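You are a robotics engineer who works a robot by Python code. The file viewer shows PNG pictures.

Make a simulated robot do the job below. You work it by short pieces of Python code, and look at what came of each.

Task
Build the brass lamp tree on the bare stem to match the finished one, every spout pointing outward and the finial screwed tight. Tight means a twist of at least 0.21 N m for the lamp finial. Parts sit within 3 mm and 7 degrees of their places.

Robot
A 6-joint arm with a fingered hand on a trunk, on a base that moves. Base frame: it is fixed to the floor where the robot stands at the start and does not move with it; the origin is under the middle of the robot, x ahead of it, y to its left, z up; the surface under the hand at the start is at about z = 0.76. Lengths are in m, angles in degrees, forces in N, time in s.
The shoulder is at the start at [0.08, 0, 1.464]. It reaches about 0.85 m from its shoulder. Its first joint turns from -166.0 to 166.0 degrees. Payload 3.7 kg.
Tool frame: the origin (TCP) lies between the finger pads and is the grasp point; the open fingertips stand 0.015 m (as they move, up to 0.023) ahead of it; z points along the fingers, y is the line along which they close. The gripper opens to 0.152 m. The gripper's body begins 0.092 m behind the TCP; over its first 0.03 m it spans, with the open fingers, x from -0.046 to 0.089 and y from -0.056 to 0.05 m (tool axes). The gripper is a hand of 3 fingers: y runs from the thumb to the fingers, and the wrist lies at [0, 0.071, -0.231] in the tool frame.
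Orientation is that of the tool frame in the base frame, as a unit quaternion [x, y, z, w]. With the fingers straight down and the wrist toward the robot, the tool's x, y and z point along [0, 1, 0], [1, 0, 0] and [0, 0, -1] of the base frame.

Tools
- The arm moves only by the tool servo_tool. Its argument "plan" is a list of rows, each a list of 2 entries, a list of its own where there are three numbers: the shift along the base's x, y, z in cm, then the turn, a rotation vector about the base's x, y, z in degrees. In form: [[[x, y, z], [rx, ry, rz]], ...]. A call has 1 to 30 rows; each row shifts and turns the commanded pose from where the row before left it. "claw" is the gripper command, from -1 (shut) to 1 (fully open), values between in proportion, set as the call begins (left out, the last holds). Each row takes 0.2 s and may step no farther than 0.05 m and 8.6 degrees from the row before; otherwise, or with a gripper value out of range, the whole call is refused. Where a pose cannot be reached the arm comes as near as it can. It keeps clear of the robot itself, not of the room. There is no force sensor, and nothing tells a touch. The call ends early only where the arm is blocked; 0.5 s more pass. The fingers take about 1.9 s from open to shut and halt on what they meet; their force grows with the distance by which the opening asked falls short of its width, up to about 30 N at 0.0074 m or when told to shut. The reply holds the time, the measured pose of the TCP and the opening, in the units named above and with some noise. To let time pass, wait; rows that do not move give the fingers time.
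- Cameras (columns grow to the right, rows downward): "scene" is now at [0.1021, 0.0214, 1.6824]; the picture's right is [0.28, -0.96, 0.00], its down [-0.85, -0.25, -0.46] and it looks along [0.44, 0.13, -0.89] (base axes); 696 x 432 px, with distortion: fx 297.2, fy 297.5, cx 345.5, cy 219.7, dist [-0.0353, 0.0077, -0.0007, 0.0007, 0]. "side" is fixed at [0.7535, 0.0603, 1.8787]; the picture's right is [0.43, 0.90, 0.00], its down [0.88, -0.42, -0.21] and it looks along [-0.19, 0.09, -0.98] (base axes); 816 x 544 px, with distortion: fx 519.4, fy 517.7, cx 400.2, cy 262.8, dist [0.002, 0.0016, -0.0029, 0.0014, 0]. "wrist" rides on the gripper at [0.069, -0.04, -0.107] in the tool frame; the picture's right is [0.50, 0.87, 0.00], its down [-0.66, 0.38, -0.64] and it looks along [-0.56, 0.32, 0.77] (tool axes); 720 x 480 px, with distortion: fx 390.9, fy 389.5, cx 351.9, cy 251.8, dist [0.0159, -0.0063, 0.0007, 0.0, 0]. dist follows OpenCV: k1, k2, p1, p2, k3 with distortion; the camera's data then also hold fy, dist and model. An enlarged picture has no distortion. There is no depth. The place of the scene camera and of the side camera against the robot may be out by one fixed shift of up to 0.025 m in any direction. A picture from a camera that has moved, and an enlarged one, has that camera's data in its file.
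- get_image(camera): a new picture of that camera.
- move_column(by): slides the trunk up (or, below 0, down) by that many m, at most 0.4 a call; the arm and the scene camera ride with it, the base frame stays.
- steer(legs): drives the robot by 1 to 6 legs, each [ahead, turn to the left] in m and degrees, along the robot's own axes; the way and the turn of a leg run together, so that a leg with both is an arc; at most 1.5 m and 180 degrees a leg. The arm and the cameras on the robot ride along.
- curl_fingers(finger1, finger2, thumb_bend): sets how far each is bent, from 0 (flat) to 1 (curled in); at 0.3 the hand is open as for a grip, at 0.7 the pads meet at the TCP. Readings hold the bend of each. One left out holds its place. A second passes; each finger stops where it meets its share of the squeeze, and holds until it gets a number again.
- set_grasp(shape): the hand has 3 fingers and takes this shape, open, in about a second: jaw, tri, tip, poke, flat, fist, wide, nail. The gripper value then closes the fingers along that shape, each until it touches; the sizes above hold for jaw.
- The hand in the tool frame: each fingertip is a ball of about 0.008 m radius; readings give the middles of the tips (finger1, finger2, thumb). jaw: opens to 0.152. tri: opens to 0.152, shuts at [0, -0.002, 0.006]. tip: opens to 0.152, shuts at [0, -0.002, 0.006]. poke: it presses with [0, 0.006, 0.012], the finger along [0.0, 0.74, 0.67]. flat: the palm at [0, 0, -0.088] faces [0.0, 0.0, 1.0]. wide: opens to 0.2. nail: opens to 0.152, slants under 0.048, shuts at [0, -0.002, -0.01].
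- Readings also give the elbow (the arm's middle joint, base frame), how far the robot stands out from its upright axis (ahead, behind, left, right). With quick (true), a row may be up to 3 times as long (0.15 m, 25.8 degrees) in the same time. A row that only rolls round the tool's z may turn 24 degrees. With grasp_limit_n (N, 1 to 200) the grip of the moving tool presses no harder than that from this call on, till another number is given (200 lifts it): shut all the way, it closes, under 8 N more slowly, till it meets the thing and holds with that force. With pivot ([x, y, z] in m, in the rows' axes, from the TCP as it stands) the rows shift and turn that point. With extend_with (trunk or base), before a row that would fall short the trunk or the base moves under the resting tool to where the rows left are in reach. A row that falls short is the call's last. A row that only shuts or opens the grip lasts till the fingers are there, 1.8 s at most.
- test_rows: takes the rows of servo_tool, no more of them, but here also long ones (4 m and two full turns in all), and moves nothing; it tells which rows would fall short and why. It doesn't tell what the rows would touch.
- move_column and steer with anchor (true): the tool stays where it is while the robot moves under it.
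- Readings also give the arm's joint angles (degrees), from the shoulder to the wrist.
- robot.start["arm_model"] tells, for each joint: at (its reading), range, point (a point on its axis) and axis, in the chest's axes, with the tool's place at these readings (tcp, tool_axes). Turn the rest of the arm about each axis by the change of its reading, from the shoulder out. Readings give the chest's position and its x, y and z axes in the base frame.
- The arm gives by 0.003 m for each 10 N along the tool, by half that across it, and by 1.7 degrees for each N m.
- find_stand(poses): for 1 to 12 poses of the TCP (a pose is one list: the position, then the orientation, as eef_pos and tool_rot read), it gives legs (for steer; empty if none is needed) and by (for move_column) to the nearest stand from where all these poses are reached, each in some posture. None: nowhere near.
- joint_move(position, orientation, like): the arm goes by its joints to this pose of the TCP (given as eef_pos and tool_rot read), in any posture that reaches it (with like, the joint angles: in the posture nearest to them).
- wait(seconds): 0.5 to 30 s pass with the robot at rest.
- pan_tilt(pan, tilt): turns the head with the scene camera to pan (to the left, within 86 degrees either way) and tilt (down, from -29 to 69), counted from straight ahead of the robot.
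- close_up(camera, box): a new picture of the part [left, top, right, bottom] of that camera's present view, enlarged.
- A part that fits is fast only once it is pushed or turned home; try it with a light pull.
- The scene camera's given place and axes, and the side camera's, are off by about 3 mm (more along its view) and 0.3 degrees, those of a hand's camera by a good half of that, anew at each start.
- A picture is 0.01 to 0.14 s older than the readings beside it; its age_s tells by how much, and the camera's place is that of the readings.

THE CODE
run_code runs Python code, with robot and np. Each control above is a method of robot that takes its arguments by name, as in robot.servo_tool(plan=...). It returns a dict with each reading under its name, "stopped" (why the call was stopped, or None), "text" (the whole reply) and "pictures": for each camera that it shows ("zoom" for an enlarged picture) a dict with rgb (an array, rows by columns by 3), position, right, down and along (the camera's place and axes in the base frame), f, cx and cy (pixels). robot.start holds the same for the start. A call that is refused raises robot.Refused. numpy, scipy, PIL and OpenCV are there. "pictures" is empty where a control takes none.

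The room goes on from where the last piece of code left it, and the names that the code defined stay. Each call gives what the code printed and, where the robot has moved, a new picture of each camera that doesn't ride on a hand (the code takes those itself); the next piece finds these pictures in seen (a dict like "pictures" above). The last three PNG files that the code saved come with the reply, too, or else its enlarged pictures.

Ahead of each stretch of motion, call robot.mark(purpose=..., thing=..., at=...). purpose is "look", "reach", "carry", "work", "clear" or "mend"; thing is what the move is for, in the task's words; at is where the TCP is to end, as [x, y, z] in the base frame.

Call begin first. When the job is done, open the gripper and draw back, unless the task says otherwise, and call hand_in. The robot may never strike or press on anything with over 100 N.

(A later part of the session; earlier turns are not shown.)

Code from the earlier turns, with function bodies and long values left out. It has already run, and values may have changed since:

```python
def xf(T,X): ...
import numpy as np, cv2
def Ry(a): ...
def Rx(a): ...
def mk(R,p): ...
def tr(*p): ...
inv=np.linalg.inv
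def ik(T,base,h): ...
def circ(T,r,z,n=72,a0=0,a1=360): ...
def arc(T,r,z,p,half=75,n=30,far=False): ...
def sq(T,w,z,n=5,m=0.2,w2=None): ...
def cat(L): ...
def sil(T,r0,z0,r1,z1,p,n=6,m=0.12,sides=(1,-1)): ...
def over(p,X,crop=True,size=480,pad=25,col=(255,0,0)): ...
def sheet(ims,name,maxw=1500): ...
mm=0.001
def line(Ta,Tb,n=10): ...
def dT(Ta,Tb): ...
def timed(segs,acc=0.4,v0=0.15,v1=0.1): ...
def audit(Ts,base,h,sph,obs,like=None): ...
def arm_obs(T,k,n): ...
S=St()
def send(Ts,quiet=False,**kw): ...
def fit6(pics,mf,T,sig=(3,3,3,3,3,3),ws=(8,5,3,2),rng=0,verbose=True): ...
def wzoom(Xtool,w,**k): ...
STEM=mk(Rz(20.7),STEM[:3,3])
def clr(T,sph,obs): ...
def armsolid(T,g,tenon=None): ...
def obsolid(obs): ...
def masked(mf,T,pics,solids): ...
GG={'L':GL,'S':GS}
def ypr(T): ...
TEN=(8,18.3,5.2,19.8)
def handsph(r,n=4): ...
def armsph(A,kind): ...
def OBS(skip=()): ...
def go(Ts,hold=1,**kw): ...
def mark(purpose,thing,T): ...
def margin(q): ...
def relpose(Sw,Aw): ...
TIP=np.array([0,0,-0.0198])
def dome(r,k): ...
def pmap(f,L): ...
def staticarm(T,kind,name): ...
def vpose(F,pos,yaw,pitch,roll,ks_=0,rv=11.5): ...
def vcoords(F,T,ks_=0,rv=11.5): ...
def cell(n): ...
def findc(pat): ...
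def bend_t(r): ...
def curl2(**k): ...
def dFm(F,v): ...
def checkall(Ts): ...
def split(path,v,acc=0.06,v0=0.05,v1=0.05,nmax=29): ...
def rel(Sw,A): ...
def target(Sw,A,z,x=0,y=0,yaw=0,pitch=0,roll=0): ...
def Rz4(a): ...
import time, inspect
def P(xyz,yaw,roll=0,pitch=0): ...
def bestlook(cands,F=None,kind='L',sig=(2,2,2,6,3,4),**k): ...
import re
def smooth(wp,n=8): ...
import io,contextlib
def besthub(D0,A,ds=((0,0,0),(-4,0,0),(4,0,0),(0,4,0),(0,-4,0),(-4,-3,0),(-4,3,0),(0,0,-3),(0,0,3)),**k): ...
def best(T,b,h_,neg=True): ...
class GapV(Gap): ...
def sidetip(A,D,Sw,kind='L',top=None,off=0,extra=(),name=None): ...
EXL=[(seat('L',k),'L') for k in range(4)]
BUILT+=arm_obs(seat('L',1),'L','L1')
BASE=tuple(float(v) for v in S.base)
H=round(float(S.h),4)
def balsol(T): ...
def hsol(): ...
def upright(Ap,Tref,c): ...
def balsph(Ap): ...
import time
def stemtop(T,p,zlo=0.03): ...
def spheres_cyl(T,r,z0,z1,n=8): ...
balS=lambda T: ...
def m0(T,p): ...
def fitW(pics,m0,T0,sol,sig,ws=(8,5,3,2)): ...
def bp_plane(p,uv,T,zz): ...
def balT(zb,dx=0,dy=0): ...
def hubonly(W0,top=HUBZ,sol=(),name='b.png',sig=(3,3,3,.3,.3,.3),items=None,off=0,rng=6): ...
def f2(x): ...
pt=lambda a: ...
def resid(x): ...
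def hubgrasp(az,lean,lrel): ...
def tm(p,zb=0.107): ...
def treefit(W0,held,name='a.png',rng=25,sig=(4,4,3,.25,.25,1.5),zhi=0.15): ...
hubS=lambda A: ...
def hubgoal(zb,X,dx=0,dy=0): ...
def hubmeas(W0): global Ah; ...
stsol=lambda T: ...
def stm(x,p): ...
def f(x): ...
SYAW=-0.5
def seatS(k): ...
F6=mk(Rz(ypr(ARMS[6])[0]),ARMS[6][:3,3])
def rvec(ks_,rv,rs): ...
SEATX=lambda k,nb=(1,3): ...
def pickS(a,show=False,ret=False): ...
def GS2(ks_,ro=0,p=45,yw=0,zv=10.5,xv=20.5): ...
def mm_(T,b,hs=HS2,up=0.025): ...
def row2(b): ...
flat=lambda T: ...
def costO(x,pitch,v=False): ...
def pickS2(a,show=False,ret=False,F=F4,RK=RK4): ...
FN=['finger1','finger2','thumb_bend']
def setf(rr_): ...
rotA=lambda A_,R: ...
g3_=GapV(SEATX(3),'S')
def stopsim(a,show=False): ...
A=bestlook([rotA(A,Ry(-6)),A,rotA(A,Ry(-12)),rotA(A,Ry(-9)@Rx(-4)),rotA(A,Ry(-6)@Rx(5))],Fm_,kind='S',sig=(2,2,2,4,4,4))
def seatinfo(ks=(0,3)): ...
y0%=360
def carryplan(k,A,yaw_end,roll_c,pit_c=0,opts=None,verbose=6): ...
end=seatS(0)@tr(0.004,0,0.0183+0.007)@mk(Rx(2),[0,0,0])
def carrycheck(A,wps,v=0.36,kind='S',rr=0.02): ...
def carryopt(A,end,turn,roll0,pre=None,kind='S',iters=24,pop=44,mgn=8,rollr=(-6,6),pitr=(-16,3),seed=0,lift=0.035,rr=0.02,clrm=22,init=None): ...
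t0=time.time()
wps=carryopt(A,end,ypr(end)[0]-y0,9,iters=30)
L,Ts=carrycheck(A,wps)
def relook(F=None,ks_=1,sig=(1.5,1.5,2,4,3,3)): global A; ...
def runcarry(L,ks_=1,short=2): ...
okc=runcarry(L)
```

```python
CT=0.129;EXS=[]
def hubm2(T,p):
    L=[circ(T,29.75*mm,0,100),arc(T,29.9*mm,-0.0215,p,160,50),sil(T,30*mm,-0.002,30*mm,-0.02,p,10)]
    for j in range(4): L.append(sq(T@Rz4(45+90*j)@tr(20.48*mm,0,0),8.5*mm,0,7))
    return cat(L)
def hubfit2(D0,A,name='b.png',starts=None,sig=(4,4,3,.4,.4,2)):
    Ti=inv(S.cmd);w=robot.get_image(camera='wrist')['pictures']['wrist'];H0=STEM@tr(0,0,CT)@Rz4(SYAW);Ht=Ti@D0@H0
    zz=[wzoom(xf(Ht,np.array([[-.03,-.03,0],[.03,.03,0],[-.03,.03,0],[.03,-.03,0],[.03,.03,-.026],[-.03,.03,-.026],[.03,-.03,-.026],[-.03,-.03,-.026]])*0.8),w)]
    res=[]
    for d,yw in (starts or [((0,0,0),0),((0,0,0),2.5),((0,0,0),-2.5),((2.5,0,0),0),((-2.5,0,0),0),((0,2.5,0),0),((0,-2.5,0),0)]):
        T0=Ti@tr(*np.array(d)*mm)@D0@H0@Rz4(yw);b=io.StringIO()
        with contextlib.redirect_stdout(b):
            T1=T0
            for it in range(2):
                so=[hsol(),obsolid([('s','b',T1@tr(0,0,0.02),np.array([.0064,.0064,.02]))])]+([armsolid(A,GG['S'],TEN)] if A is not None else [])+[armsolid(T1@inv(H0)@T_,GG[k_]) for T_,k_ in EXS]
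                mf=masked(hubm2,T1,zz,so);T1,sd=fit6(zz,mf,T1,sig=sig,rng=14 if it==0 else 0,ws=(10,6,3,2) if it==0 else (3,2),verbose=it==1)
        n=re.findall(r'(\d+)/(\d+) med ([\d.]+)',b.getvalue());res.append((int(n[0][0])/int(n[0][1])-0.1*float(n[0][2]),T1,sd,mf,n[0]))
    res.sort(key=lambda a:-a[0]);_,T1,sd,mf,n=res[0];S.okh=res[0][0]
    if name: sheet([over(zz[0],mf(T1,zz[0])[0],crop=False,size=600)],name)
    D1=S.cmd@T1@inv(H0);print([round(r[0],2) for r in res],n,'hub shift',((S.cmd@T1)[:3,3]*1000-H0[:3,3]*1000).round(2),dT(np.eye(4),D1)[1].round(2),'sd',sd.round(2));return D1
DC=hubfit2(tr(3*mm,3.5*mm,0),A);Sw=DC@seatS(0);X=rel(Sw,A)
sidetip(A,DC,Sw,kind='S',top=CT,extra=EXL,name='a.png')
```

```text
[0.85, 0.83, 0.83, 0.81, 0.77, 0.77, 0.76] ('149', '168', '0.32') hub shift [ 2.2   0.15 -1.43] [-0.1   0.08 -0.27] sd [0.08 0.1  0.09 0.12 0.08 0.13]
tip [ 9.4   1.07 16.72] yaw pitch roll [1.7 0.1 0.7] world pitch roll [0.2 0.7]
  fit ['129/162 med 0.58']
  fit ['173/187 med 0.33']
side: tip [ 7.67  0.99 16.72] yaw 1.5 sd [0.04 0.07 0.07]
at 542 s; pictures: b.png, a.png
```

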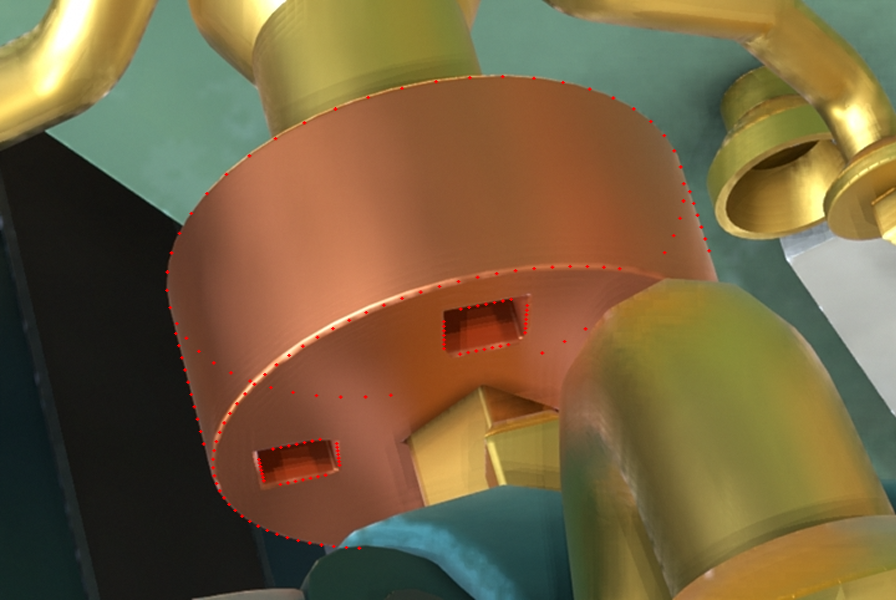

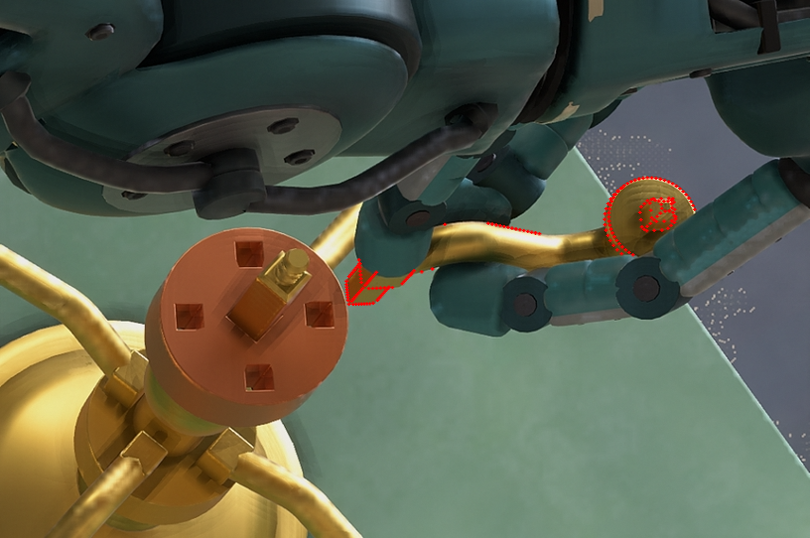

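```python
def aim(Sw,z,x=0,y=0,v=0.1,hold=2,keep=False,**k):
    T=target(Sw,A,z,x,y,**k)
    if keep: T=tr((xf(T@A,TIP)-xf(S.cmd@A,TIP))[0])@S.cmd
    m_=best(T,BASE,H)[0];print('margin',round(m_),dT(S.cmd,T))
    if m_<2: print('NO');return
    return go(timed([(line(S.cmd,T),v)],acc=0.06,v0=0.05,v1=0.03),hold=hold)
def both(k,ks_=1):
    global DC,Sw,X
    relook(None,ks_);DC=hubfit2(DC,A,starts=[((0,0,0),0),((1.5,0,0),0),((-1.5,0,0),0),((0,1.5,0),0),((0,-1.5,0),0)]);Sw=DC@seatS(k);X=rel(Sw,A)
    sidetip(A,DC,Sw,kind='S',top=CT,extra=EXL+EXS,name='c.png')
aim(Sw,3.5,x=1.5);both(0)
```

```text
margin 13 (array([-0.0023, -0.0077, -0.0132]), array([-0.2415, -0.6724, -1.6482]))
t=542.9 stop: None pos [0.5868, 0.4888, 1.0094] q [-68.9, 42.6, 48.6, 18.9, -102.6, 139.4] h 1.4786 w 0.0002 bend [0.7, 0.63, 0.68] r [8.9, 20.7, 9.7] z [6.1, 7.7, 5.3]
   meas-cmd mm [-0.9 -1.6  1.6] deg [-0.03  0.23  0.06]
ok 0.91 change [ 0.   0.   0.  -0.1  0.   0. ] grip [ 21.   -1.9   8.5   5.6  37.8 -16.9] r [ 8.9 20.7  9.7]
[0.81, 0.8, 0.8, 0.8, 0.76] ('114', '134', '0.40') hub shift [ 2.65 -0.17 -1.91] [-0.13 -0.12 -0.18] sd [0.1  0.12 0.11 0.15 0.1  0.14]
tip [1.61 0.49 3.96] yaw pitch roll [-0.1  0.1  0.1] world pitch roll [ 0.2 -0. ]
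  fit ['107/146 med 0.50']
  fit ['167/184 med 0.50']
side: tip [-0.07 -0.21  3.96] yaw -0.6 sd [0.05 0.07 0.08]
at 543 s; pictures: scene, side, a.png, b.png, c.png
```

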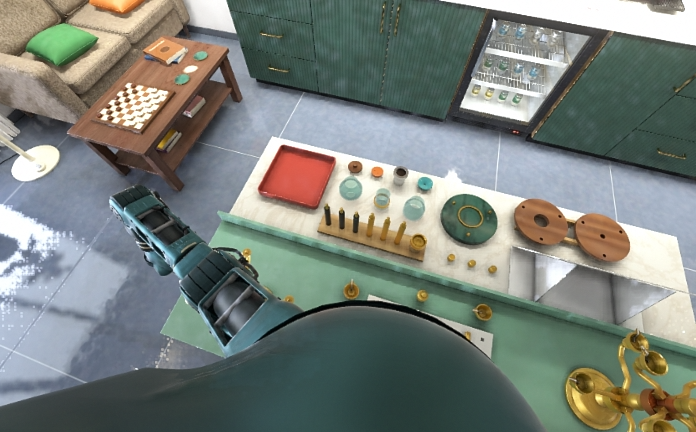

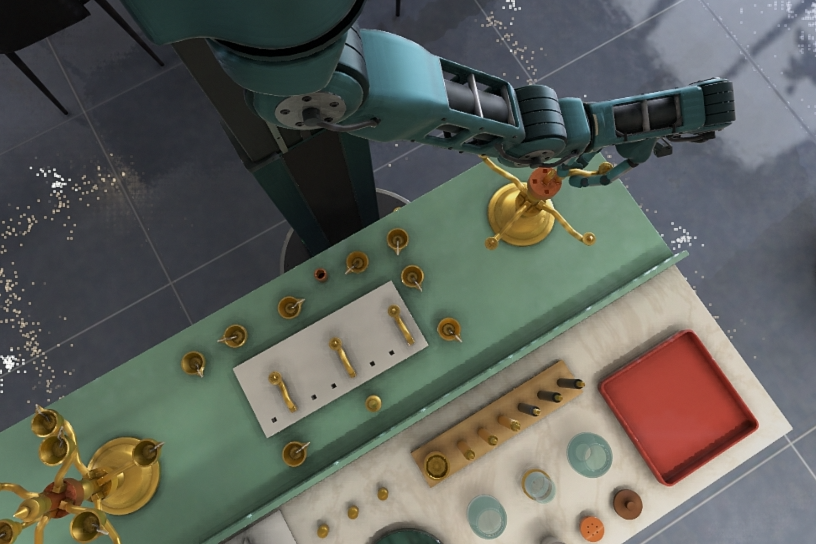

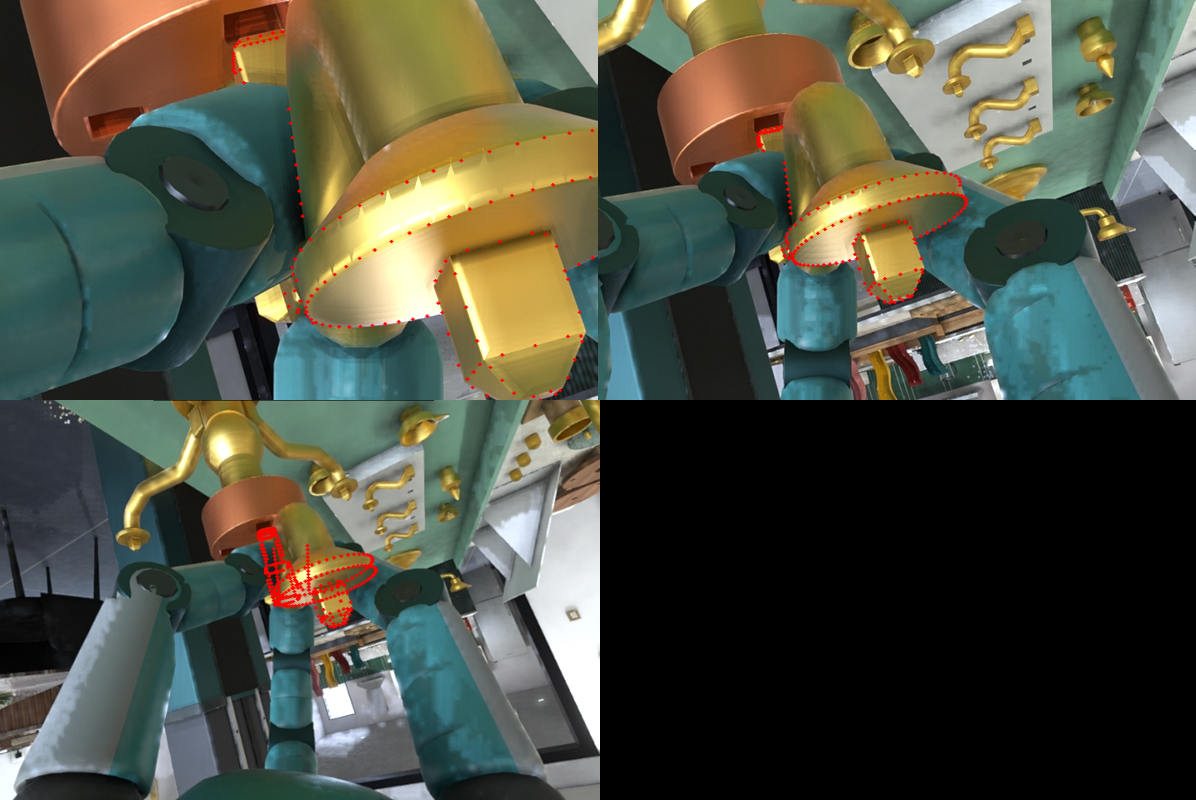

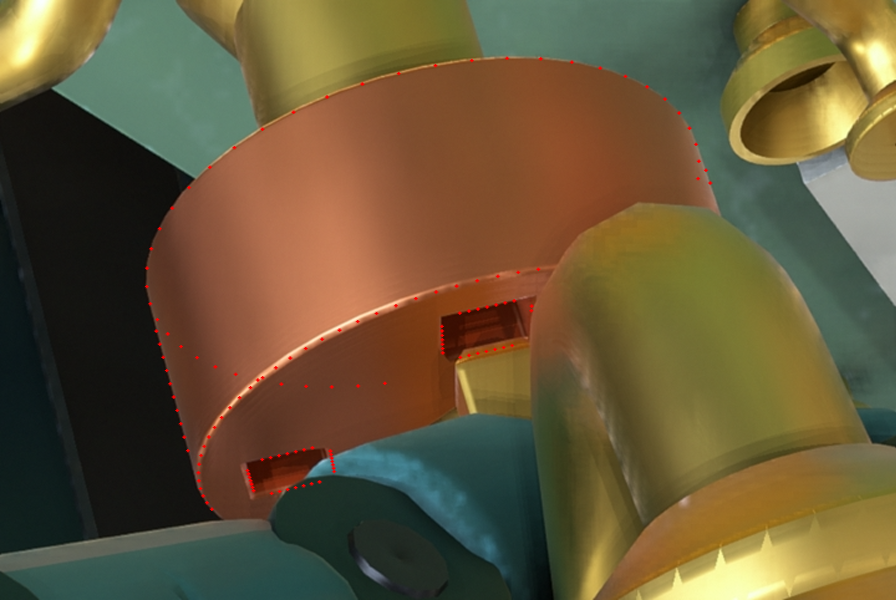

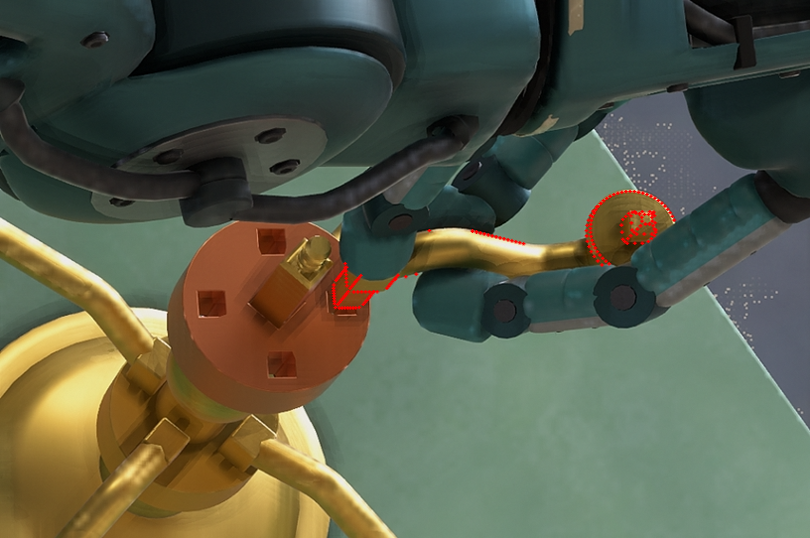

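```python
def lower(dz,n=None,dx=0,dy=0,hold=1):
    n=n or max(2,int(round(abs(dz)/2.6)));T=dFm(Sw,[dx,dy,-dz])@S.cmd
    return go(line(S.cmd,T,n),hold=hold)
lower(10);both(0)
```

```text
t=544.3 stop: None pos [0.5855, 0.49, 0.9984] q [-68.9, 43.1, 45.2, 18.7, -99.9, 138.5] h 1.4786 w 0.0003 bend [0.7, 0.63, 0.68] r [8.9, 22.1, 9.7] z [6.1, 8.0, 5.3]
   meas-cmd mm [-2.3 -0.4  0.6] deg [-0.02  0.27  0.17]
ok 0.68 change [-2.1  1.7  2.2 -0.6  2.5 -1.6] grip [ 23.   -3.1   7.2   6.5  35.1 -16.5] r [ 8.9 22.1  9.7]
[0.83, 0.83, 0.83, 0.82, 0.8] ('51', '59', '0.30') hub shift [ 2.37 -0.58 -1.72] [-0.16 -0.49 -0.02] sd [0.25 0.28 0.26 0.21 0.15 1.95]
tip [-0.88  1.89 -4.01] yaw pitch roll [-1.8  2.7 -0.2] world pitch roll [ 2.7 -0.7]
  fit ['106/140 med 0.59']
  fit ['127/180 med 0.79']
side: tip [-1.88  0.84 -4.01] yaw -1.4 sd [0.07 0.12 0.11]
at 544 s; pictures: scene, side, a.png, b.png, c.png
```

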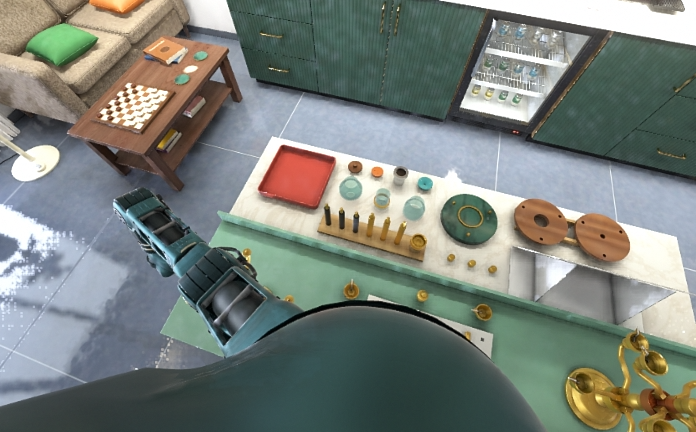

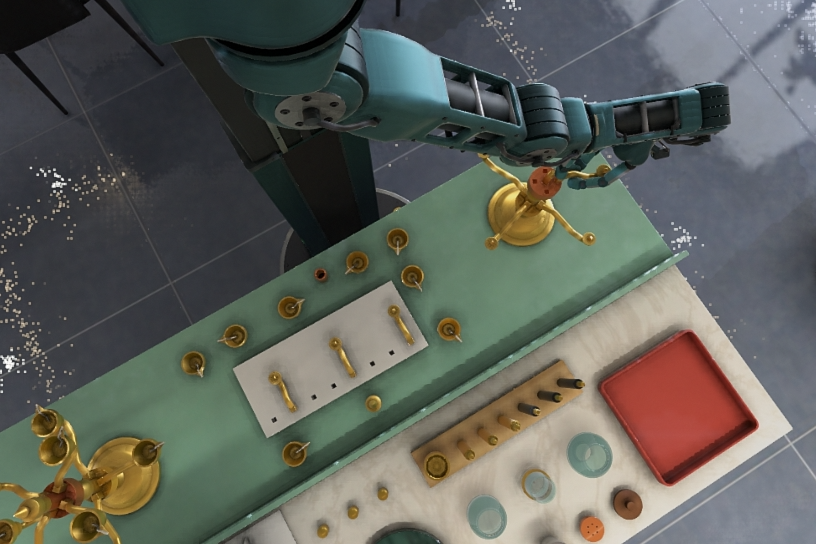

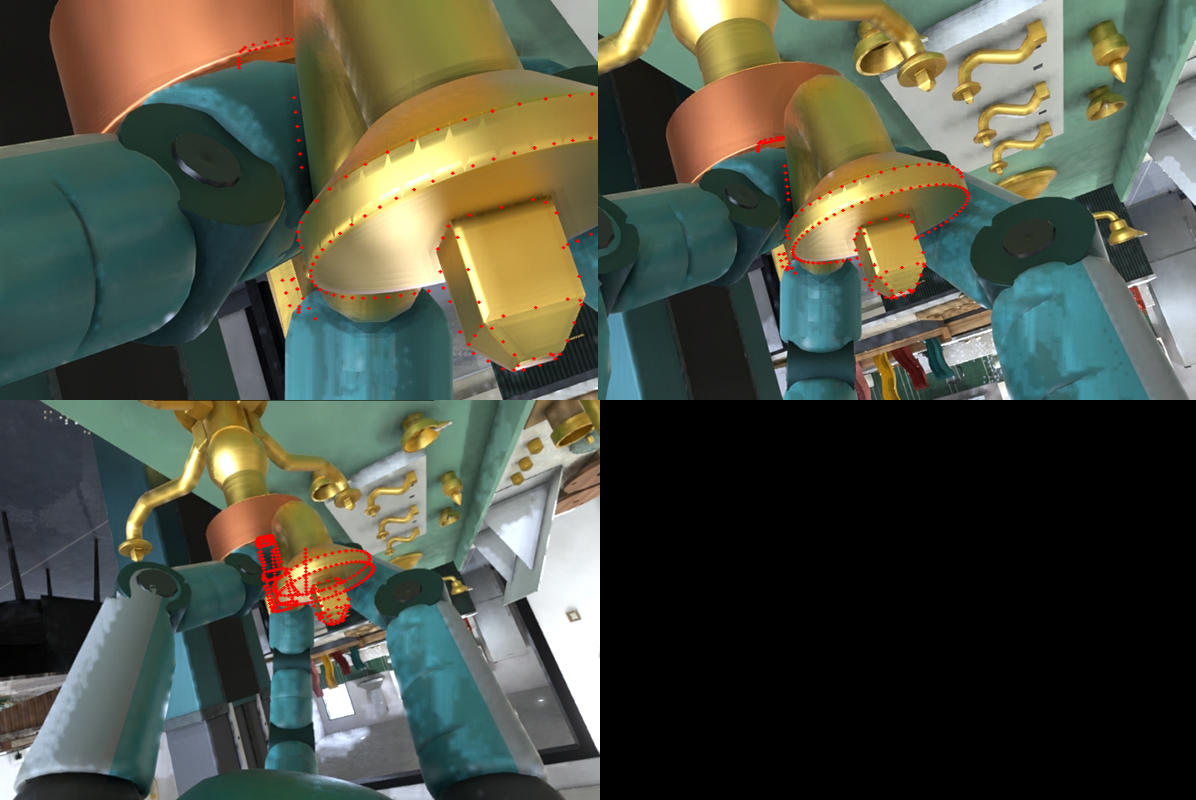

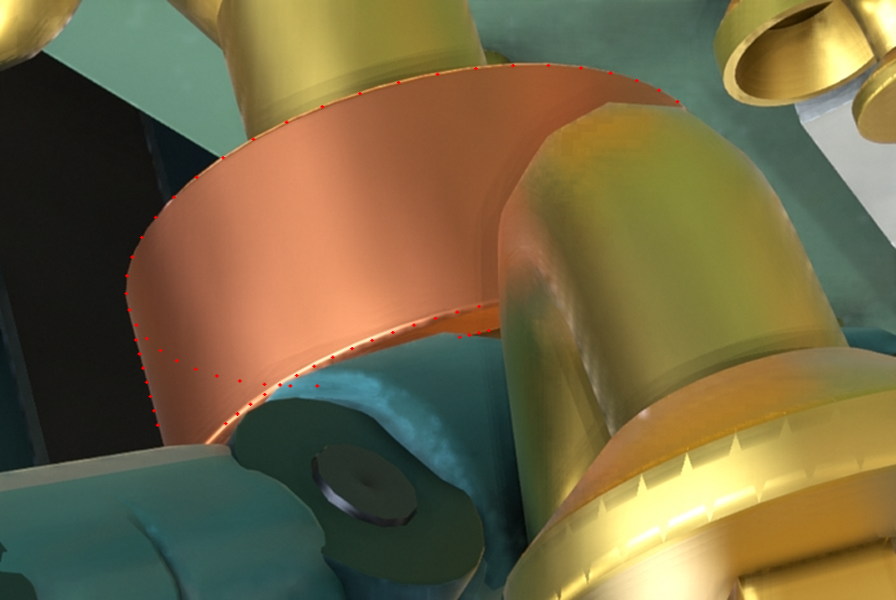

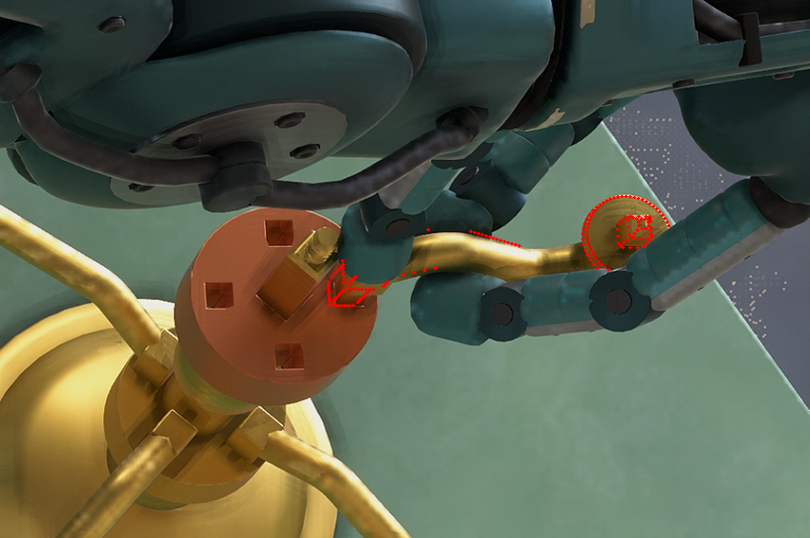

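```python
A_good=inv(vpose(np.eye(4),[21.,-1.9,8.5],5.6,37.8,-16.9,1))
def relook(F=None,ks_=1,sig=(1.5,1.5,2,4,3,3),**k):
    global A
    A0=A.copy();b=io.StringIO()
    with contextlib.redirect_stdout(b): A=bestlook([A,rotA(A,Ry(4)),rotA(A,Rx(-5)),rotA(A,Rx(5))],F,kind='S',sig=sig,**k)
    d=relpose(A0,A);print('ok %.2f change'%S.ok,d.round(1),'grip',vcoords(np.eye(4),inv(A),ks_),'r',(S.rt*1000).round(1));return d
def both(k,ks_=1,**kw):
    global DC,Sw,X
    relook(None,ks_,**kw);DC=hubfit2(DC,A,starts=[((0,0,0),0),((1.5,0,0),0),((-1.5,0,0),0),((0,1.5,0),0),((0,-1.5,0),0)],sig=(4,4,3,.4,.4,2 if 'tenon' not in kw else 0.3));Sw=DC@seatS(k);X=rel(Sw,A)
    sidetip(A,DC,Sw,kind='S',top=CT,extra=EXL+EXS,name='c.png')
A=A_good.copy();both(0,tenon=None,sig=(1,1,1,2,2,2))
```

```text
ok 0.91 change [-0.7 -0.1  0.4 -0.2  1.   0.2] grip [ 21.5  -1.9   8.4   5.1  36.7 -16.8] r [ 8.9 22.1  9.7]
[0.82, 0.82, 0.77, 0.77, 0.75] ('48', '57', '0.26') hub shift [ 2.88  0.41 -1.19] [-0.19 -0.55 -0.02] sd [0.3  0.32 0.29 0.23 0.15 0.3 ]
tip [ 0.02  0.23 -6.41] yaw pitch roll [-0.   1.2  0.3] world pitch roll [ 1.2 -0.3]
  fit ['103/136 med 0.65']
  fit ['159/187 med 0.62']
side: tip [-0.4  -0.01 -6.41] yaw -0.1 sd [0.05 0.08 0.09]
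at 544 s; pictures: a.png, b.png, c.png
```

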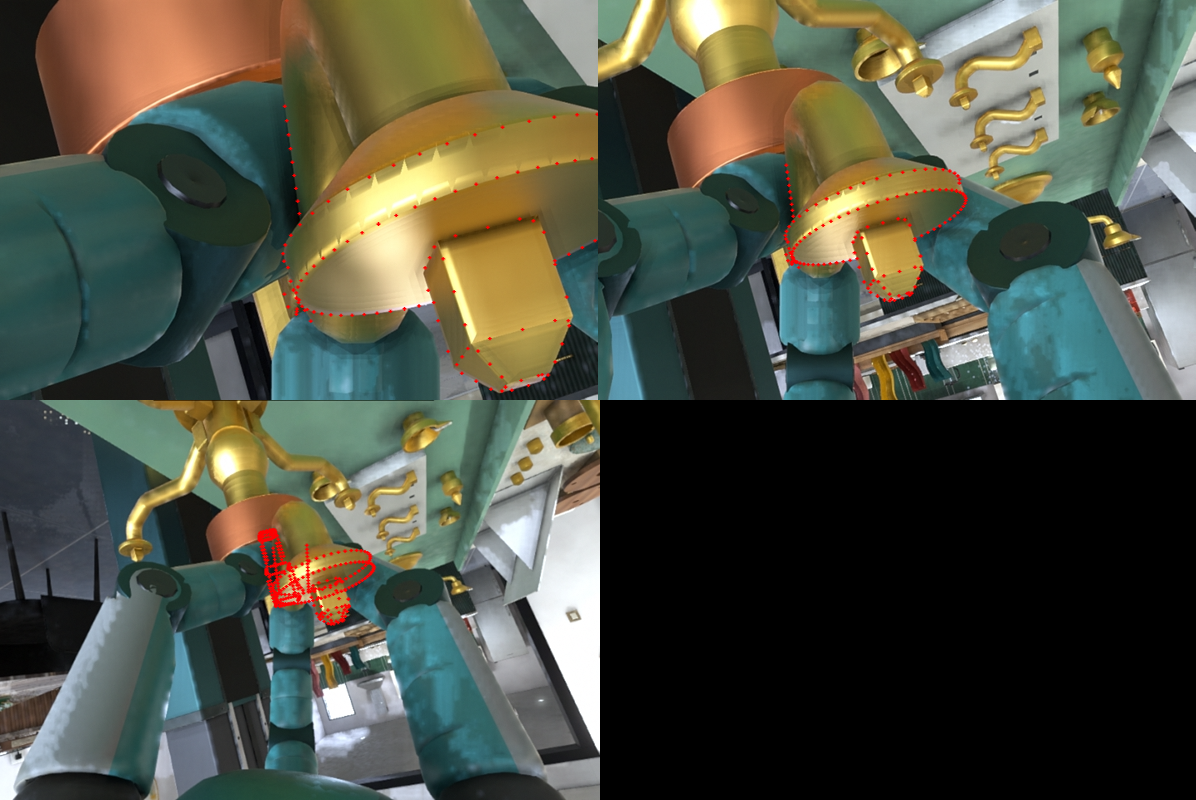

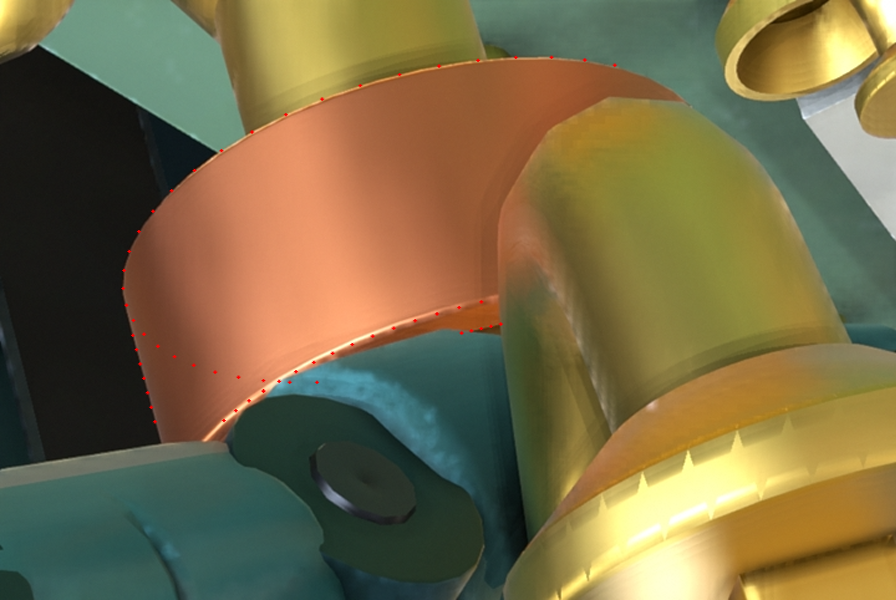

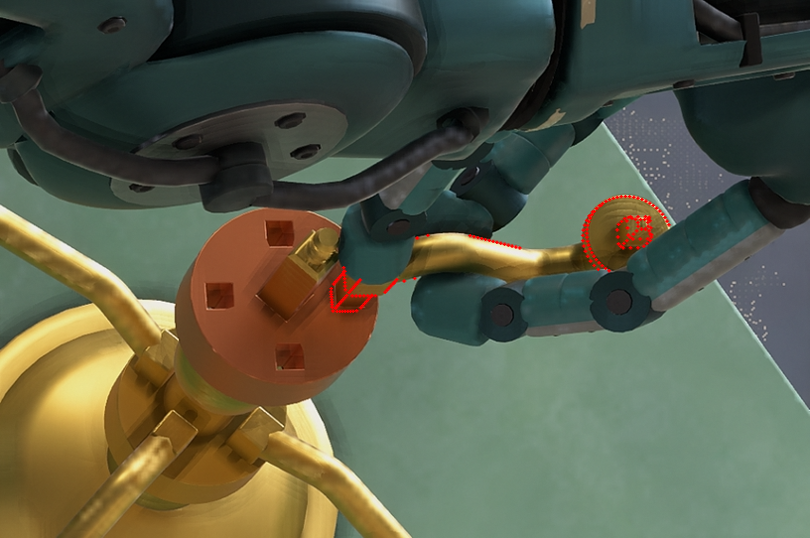

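```python
print(TIP);lower(14.5);both(0,tenon=None,sig=(1.5,1.5,1.5,2,2,2))
```

```text
[ 0.      0.     -0.0198]
t=546.3 stop: None pos [0.5864, 0.4881, 0.9849] q [-68.9, 43.9, 40.8, 18.6, -96.5, 137.3] h 1.4786 w 0.0012 bend [0.69, 0.63, 0.7] r [10.1, 21.1, 7.6] z [7.3, 6.8, 6.9]
   meas-cmd mm [-1.5 -2.2  1.6] deg [-0.02  0.27  0.17]
ok 0.87 change [ 1.  -0.3  0.7  0.2 -0.6 -0.2] grip [ 20.6  -1.5   7.5   5.5  37.4 -16.9] r [10.1 21.1  7.6]
[0.97, 0.97, 0.97, 0.97, 0.97] ('17', '17', '0.26') hub shift [ 4.25  2.9  -1.55] [-0.44 -0.15 -0.02] sd [1.52 1.52 1.13 0.37 0.32 0.3 ]
tip [ -1.47   0.13 -19.72] yaw pitch roll [-0.2  0.2  0.3] world pitch roll [ 0.6 -0.1]
  fit ['94/130 med 0.34']
  fit ['147/189 med 0.59']
side: tip [ -0.27   0.33 -19.72] yaw -1.0 sd [0.06 0.11 0.11]
at 546 s; pictures: scene, side, a.png, b.png, c.png
```

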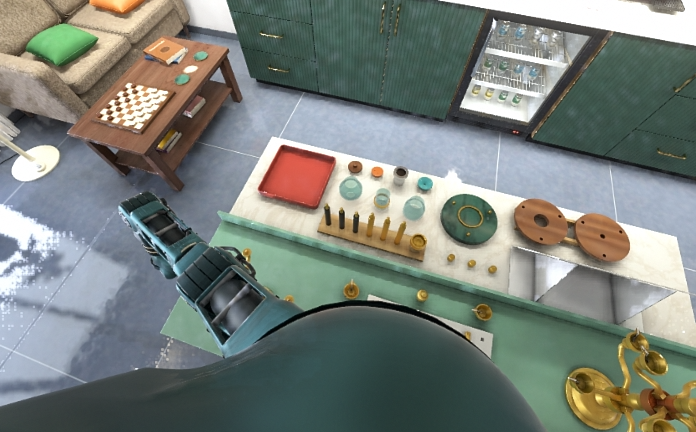

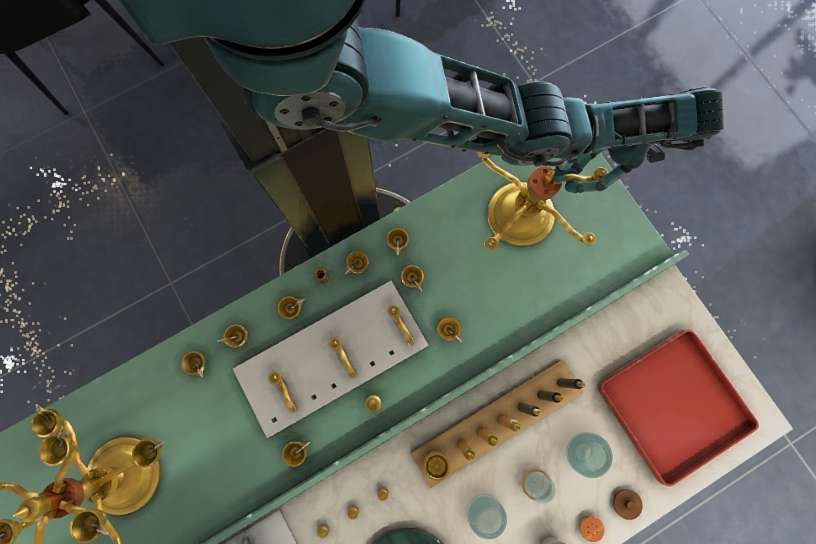

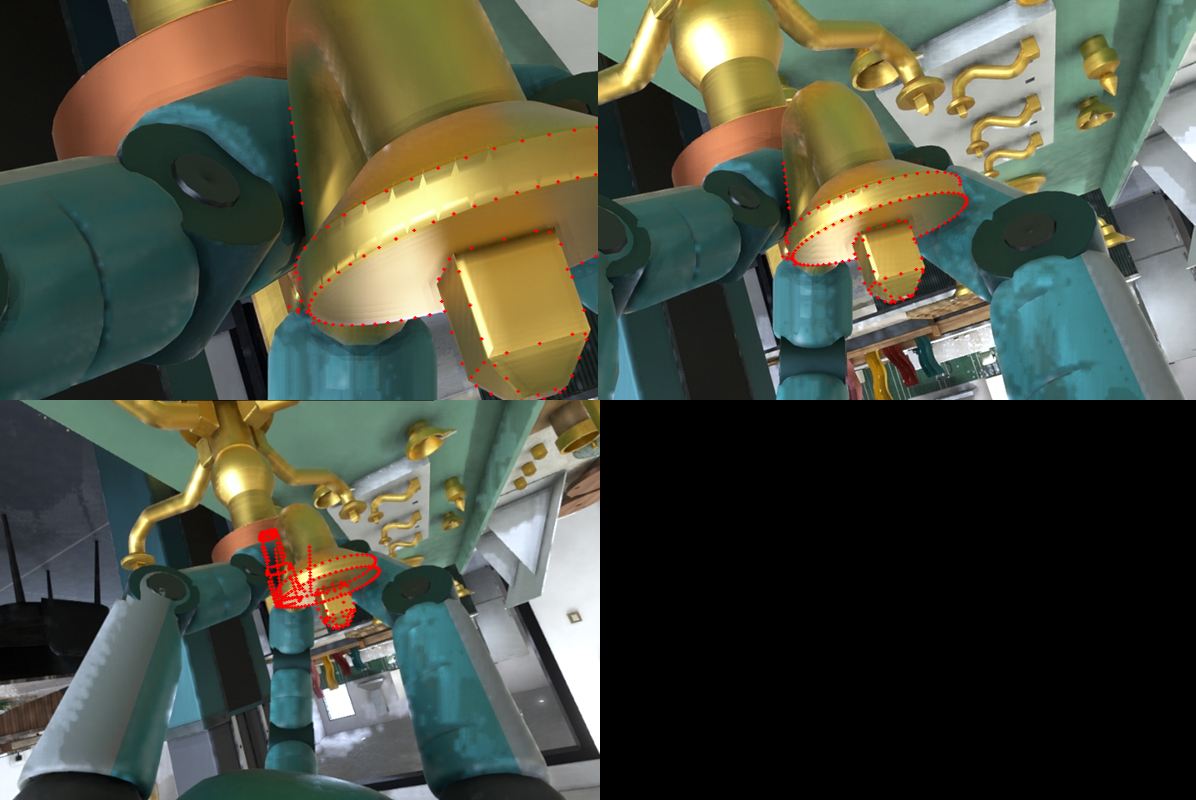

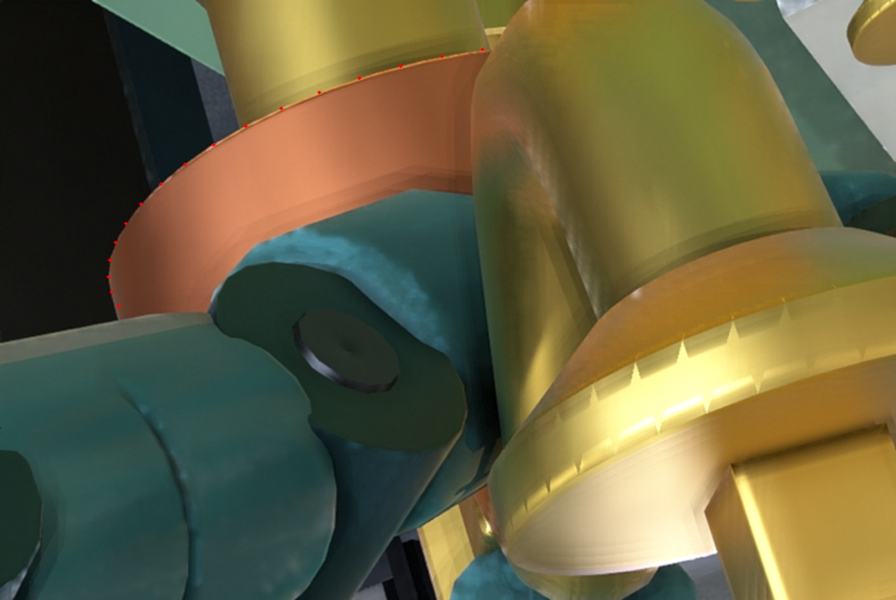

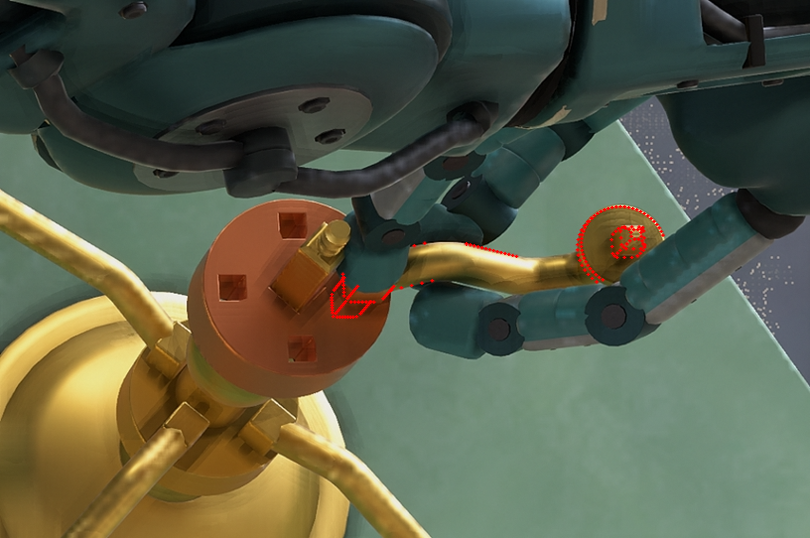

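```python
lower(1.5,n=1);relook(None,1,tenon=None,sig=(1,1,1,2,2,2))
def retreat_plan(k,ks_,rvs=(19,22,25),nb=()):
    g_=GapV(SEATX(k,nb)+''.join(staticarm(T_,k_,'nl%d'%i) for i,(T_,k_) in enumerate(EXL)),'S');Sk=seatS(k)@mk(Ry(1),[0,0,0]);T0=seatS(k)@inv(A);res=[];rs=S.rt[ks_]*1000
    for rv in rvs:
        for dx in (0.15,0.3,0.45,0.6):
            for dy in (-0.25,-0.12,0,0.12,0.25):
                c=[g_(dFm(Sk,[dx*u,dy*u,u])@T0,rvec(ks_,rv,rs),None,Sk) for u in (4,7,10,14,18,23,28,34,42)]
                res.append((min(min(a.values()) for a in c),np.mean([min(min(a.values()),6) for a in c]),rv,dx,dy,{n:min(a[n] for a in c) for n in c[0] if min(a[n] for a in c)<8}))
    res.sort(key=lambda a:-a[0]-a[1])
    for r_ in res[:4]: print(r_)
    return res[0]
rp=retreat_plan(0,1)
```

```text
t=546.9 stop: None pos [0.5863, 0.4882, 0.9844] q [-68.9, 44.1, 40.2, 18.6, -96.2, 137.2] h 1.4782 w 0.001 bend [0.69, 0.63, 0.7] r [10.1, 21.1, 7.6] z [7.3, 6.8, 6.9]
   meas-cmd mm [-1.6 -2.1  2.6] deg [-0.03  0.23  0.06]
ok 0.90 change [-0.1 -0.2  0.4 -0.1  0.2 -0.1] grip [ 20.7  -1.3   7.2   5.6  37.2 -16.8] r [10.1 21.1  7.6]
(1.1, np.float64(4.733333333333333), 25, 0.6, 0.25, {'part': 1.1, 'ns': 1.2, 'ns2': 4.0})
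(1.1, np.float64(4.655555555555555), 22, 0.6, 0.25, {'part': 1.1, 'ns': 1.2, 'ns2': 4.0})
(1.0, np.float64(4.644444444444444), 25, 0.6, 0.12, {'part': 1.0, 'ns': 1.0, 'ns2': 3.7})
(1.0, np.float64(4.488888888888889), 22, 0.6, 0.12, {'part': 1.0, 'ns': 1.0, 'ns2': 3.7})
at 547 s; pictures: scene, side, a.png
```

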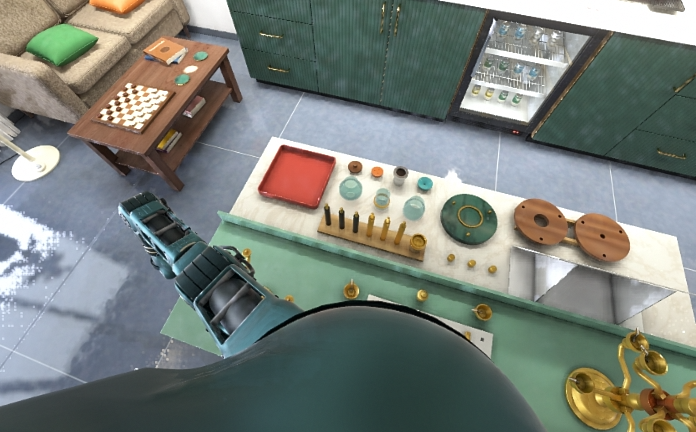

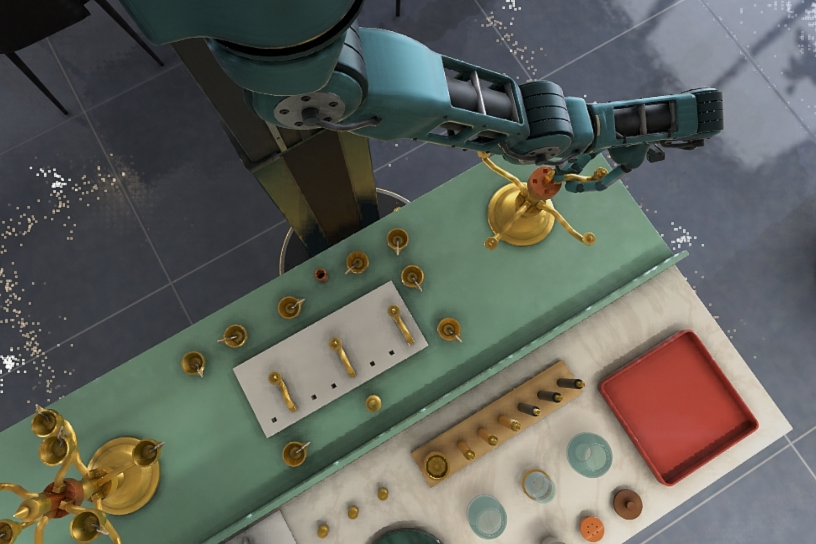

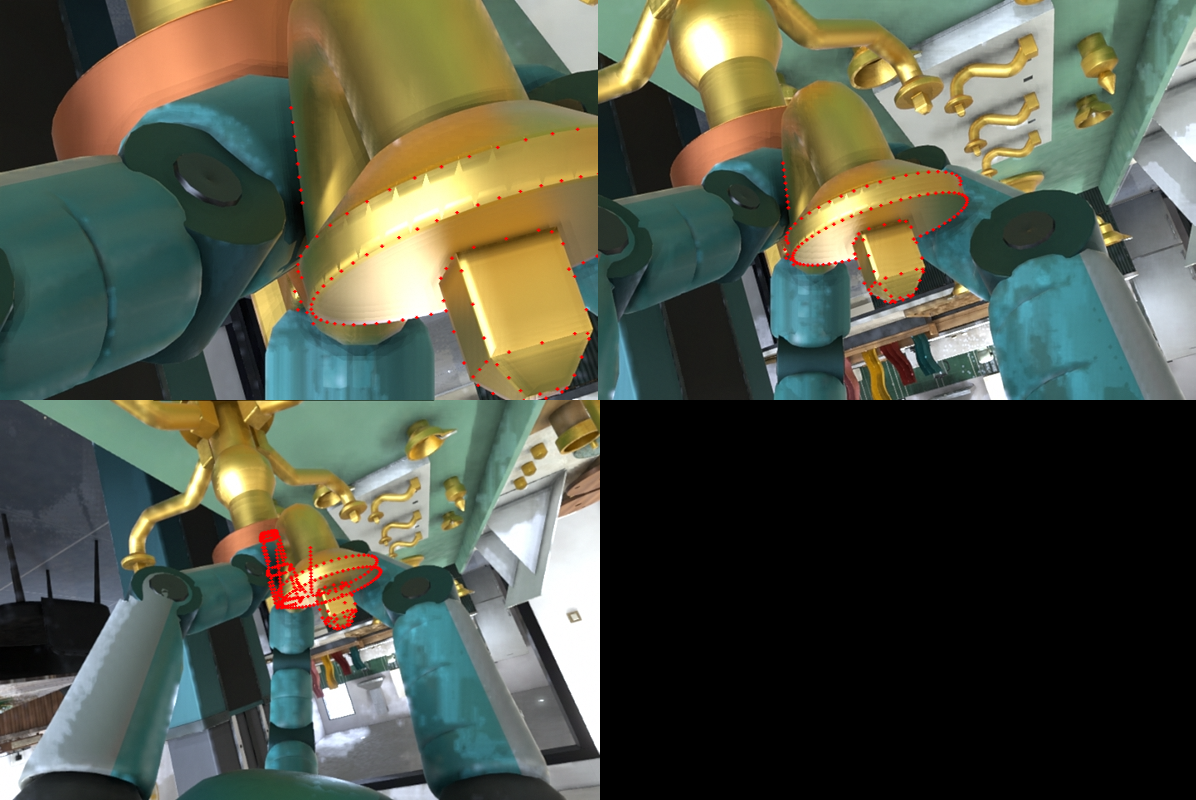

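```python
def addbuilt(k):
    T=seatS(k)@mk(Ry(1.2),[0,0,0]);BUILT.extend(arm_obs(T,'S','S%d'%k));EXS.append((T,'S'))
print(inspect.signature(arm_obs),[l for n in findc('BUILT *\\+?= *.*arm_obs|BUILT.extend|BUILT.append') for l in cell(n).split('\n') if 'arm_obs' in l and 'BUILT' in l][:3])
for p in (44,47,50):
  for ro,yw in ((-3,8),(-8,8),(0,8),(-3,0)):
    G=vpose(np.eye(4),[20.3,0.14*yw+0.2*ro*0.5,7],yw,p,ro,1);rr_=np.arange(15,26,0.5);rs=rr_[np.argmin([abs(xf(G,dome(r_,1))[0,2]*1000-25.2) for r_ in rr_])]
    print(p,ro,yw,'rs',rs,(xf(G,dome(rs,1))[0]*1000).round(1),g3_(seatS(3)@G,rvec(1,8,rs),('ns',)),[(h,int(min(best(seatS(3)@G,BASE,h)[0],best(tr(0,0,.025)@seatS(3)@G,BASE,h)[0]))) for h in (1.479,1.44)],int(best(F6@G,BASE,1.479)[0]),clr(F6@tr(0,0,.005)@G,handsph(0.02),[o for o in OBS() if o[0][:2] not in('a6','ra')]))
```

```text
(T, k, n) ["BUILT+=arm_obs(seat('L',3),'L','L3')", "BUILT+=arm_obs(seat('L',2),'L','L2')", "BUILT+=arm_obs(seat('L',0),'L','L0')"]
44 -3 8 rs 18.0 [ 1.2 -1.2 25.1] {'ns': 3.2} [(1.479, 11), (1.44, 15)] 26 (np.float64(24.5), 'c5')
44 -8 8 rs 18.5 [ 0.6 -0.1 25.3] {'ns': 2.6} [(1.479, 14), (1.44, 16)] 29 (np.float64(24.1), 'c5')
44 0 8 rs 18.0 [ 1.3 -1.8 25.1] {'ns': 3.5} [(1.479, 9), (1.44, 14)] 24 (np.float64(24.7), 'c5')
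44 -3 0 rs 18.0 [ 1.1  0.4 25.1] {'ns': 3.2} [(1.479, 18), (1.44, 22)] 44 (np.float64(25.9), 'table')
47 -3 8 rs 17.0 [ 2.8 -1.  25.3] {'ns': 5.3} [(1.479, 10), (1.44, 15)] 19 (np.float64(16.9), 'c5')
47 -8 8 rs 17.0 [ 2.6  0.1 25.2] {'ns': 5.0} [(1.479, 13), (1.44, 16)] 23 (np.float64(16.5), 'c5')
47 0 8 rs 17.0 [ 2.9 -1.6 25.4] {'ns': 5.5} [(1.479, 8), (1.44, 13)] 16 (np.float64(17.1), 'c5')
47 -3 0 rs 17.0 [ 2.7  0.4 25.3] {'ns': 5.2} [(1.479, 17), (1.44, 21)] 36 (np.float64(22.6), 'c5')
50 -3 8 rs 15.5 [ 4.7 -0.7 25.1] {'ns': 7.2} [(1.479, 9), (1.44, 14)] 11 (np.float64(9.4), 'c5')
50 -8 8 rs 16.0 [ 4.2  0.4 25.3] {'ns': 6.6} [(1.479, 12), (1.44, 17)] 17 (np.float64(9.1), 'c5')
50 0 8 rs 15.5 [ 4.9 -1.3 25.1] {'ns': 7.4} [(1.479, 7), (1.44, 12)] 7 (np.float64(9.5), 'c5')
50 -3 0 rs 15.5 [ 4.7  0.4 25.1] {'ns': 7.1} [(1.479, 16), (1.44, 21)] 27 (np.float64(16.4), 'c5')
at 547 s; pictures: none, as the robot has not moved
```

```python
def release(k,ks_,rv,dx,dy,up=46):
    Tr=dFm(Sw,[dx*up,dy*up,up])@S.cmd;m_=best(Tr,BASE,H)[0];print('margin',m_)
    if m_<3: return False
    mark('clear','short arm',Tr)
    curl2(**{FN[j]:bend_t(rv) for j in range(3) if j!=ks_})
    if min(S.rt[j] for j in range(3) if j!=ks_)<0.017: return False
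    T1=dFm(Sw,[dx*20,dy*20,20])@S.cmd
    go(timed([(line(S.cmd,T1),0.1),(line(T1,Tr),0.22)],acc=0.06,v0=0.04,v1=0.08),hold=1);return True
def seatcheck(k,ks_=1):
    global A,DC
    b=io.StringIO()
    with contextlib.redirect_stdout(b):
        DC=hubfit2(DC,inv(S.cmd)@DC@seatS(k),name='b.png');Sw=DC@seatS(k);A0=inv(S.cmd)@Sw@mk(Ry(1.2),[0,0,0]);A1=bestlook([A0,A0@tr(0,0,.002),A0@tr(-.002,0,0)],None,kind='S',sig=(2,2,2,2,2,2),tenon=None)
    print('hub ok %.2f arm ok %.2f'%(S.okh,S.ok));rel(Sw,A1)
if release(0,1,24,0.5,0.2): addbuilt(0);seatcheck(0)
```

```text
margin 8.590308262763191
t=548.2 stop: None pos [0.5866, 0.4882, 0.9845] q [-68.9, 44.0, 40.3, 18.6, -96.3, 137.2] h 1.4782 w 0.0173 bend [0.65, 0.63, 0.65] r [18.1, 22.1, 18.5] z [6.1, 7.3, 6.1]
[[0.0157, 0.009, 0.0061], [-0.019, 0.0113, 0.0073], [-0.0007, -0.0185, 0.0061]] meas-cmd [-1.3 -2.1  2.7]
t=550.4 stop: None pos [0.5864, 0.5135, 1.0275] q [-69.6, 49.6, 38.6, 18.8, -99.6, 139.1] h 1.4782 w 0.0251 bend [0.62, 0.63, 0.62] r [23.6, 19.9, 23.6] z [6.5, 8.0, 7.1]
   meas-cmd mm [-2.7 -1.9 -0.1] deg [0.11 0.25 0.02]
hub ok 0.81 arm ok 0.91
tip [  1.16   0.97 -18.21] yaw pitch roll [1.2 0.4 0. ] world pitch roll [ 1.8 -0.2]
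at 550 s; pictures: scene, side, b.png, a.png
```

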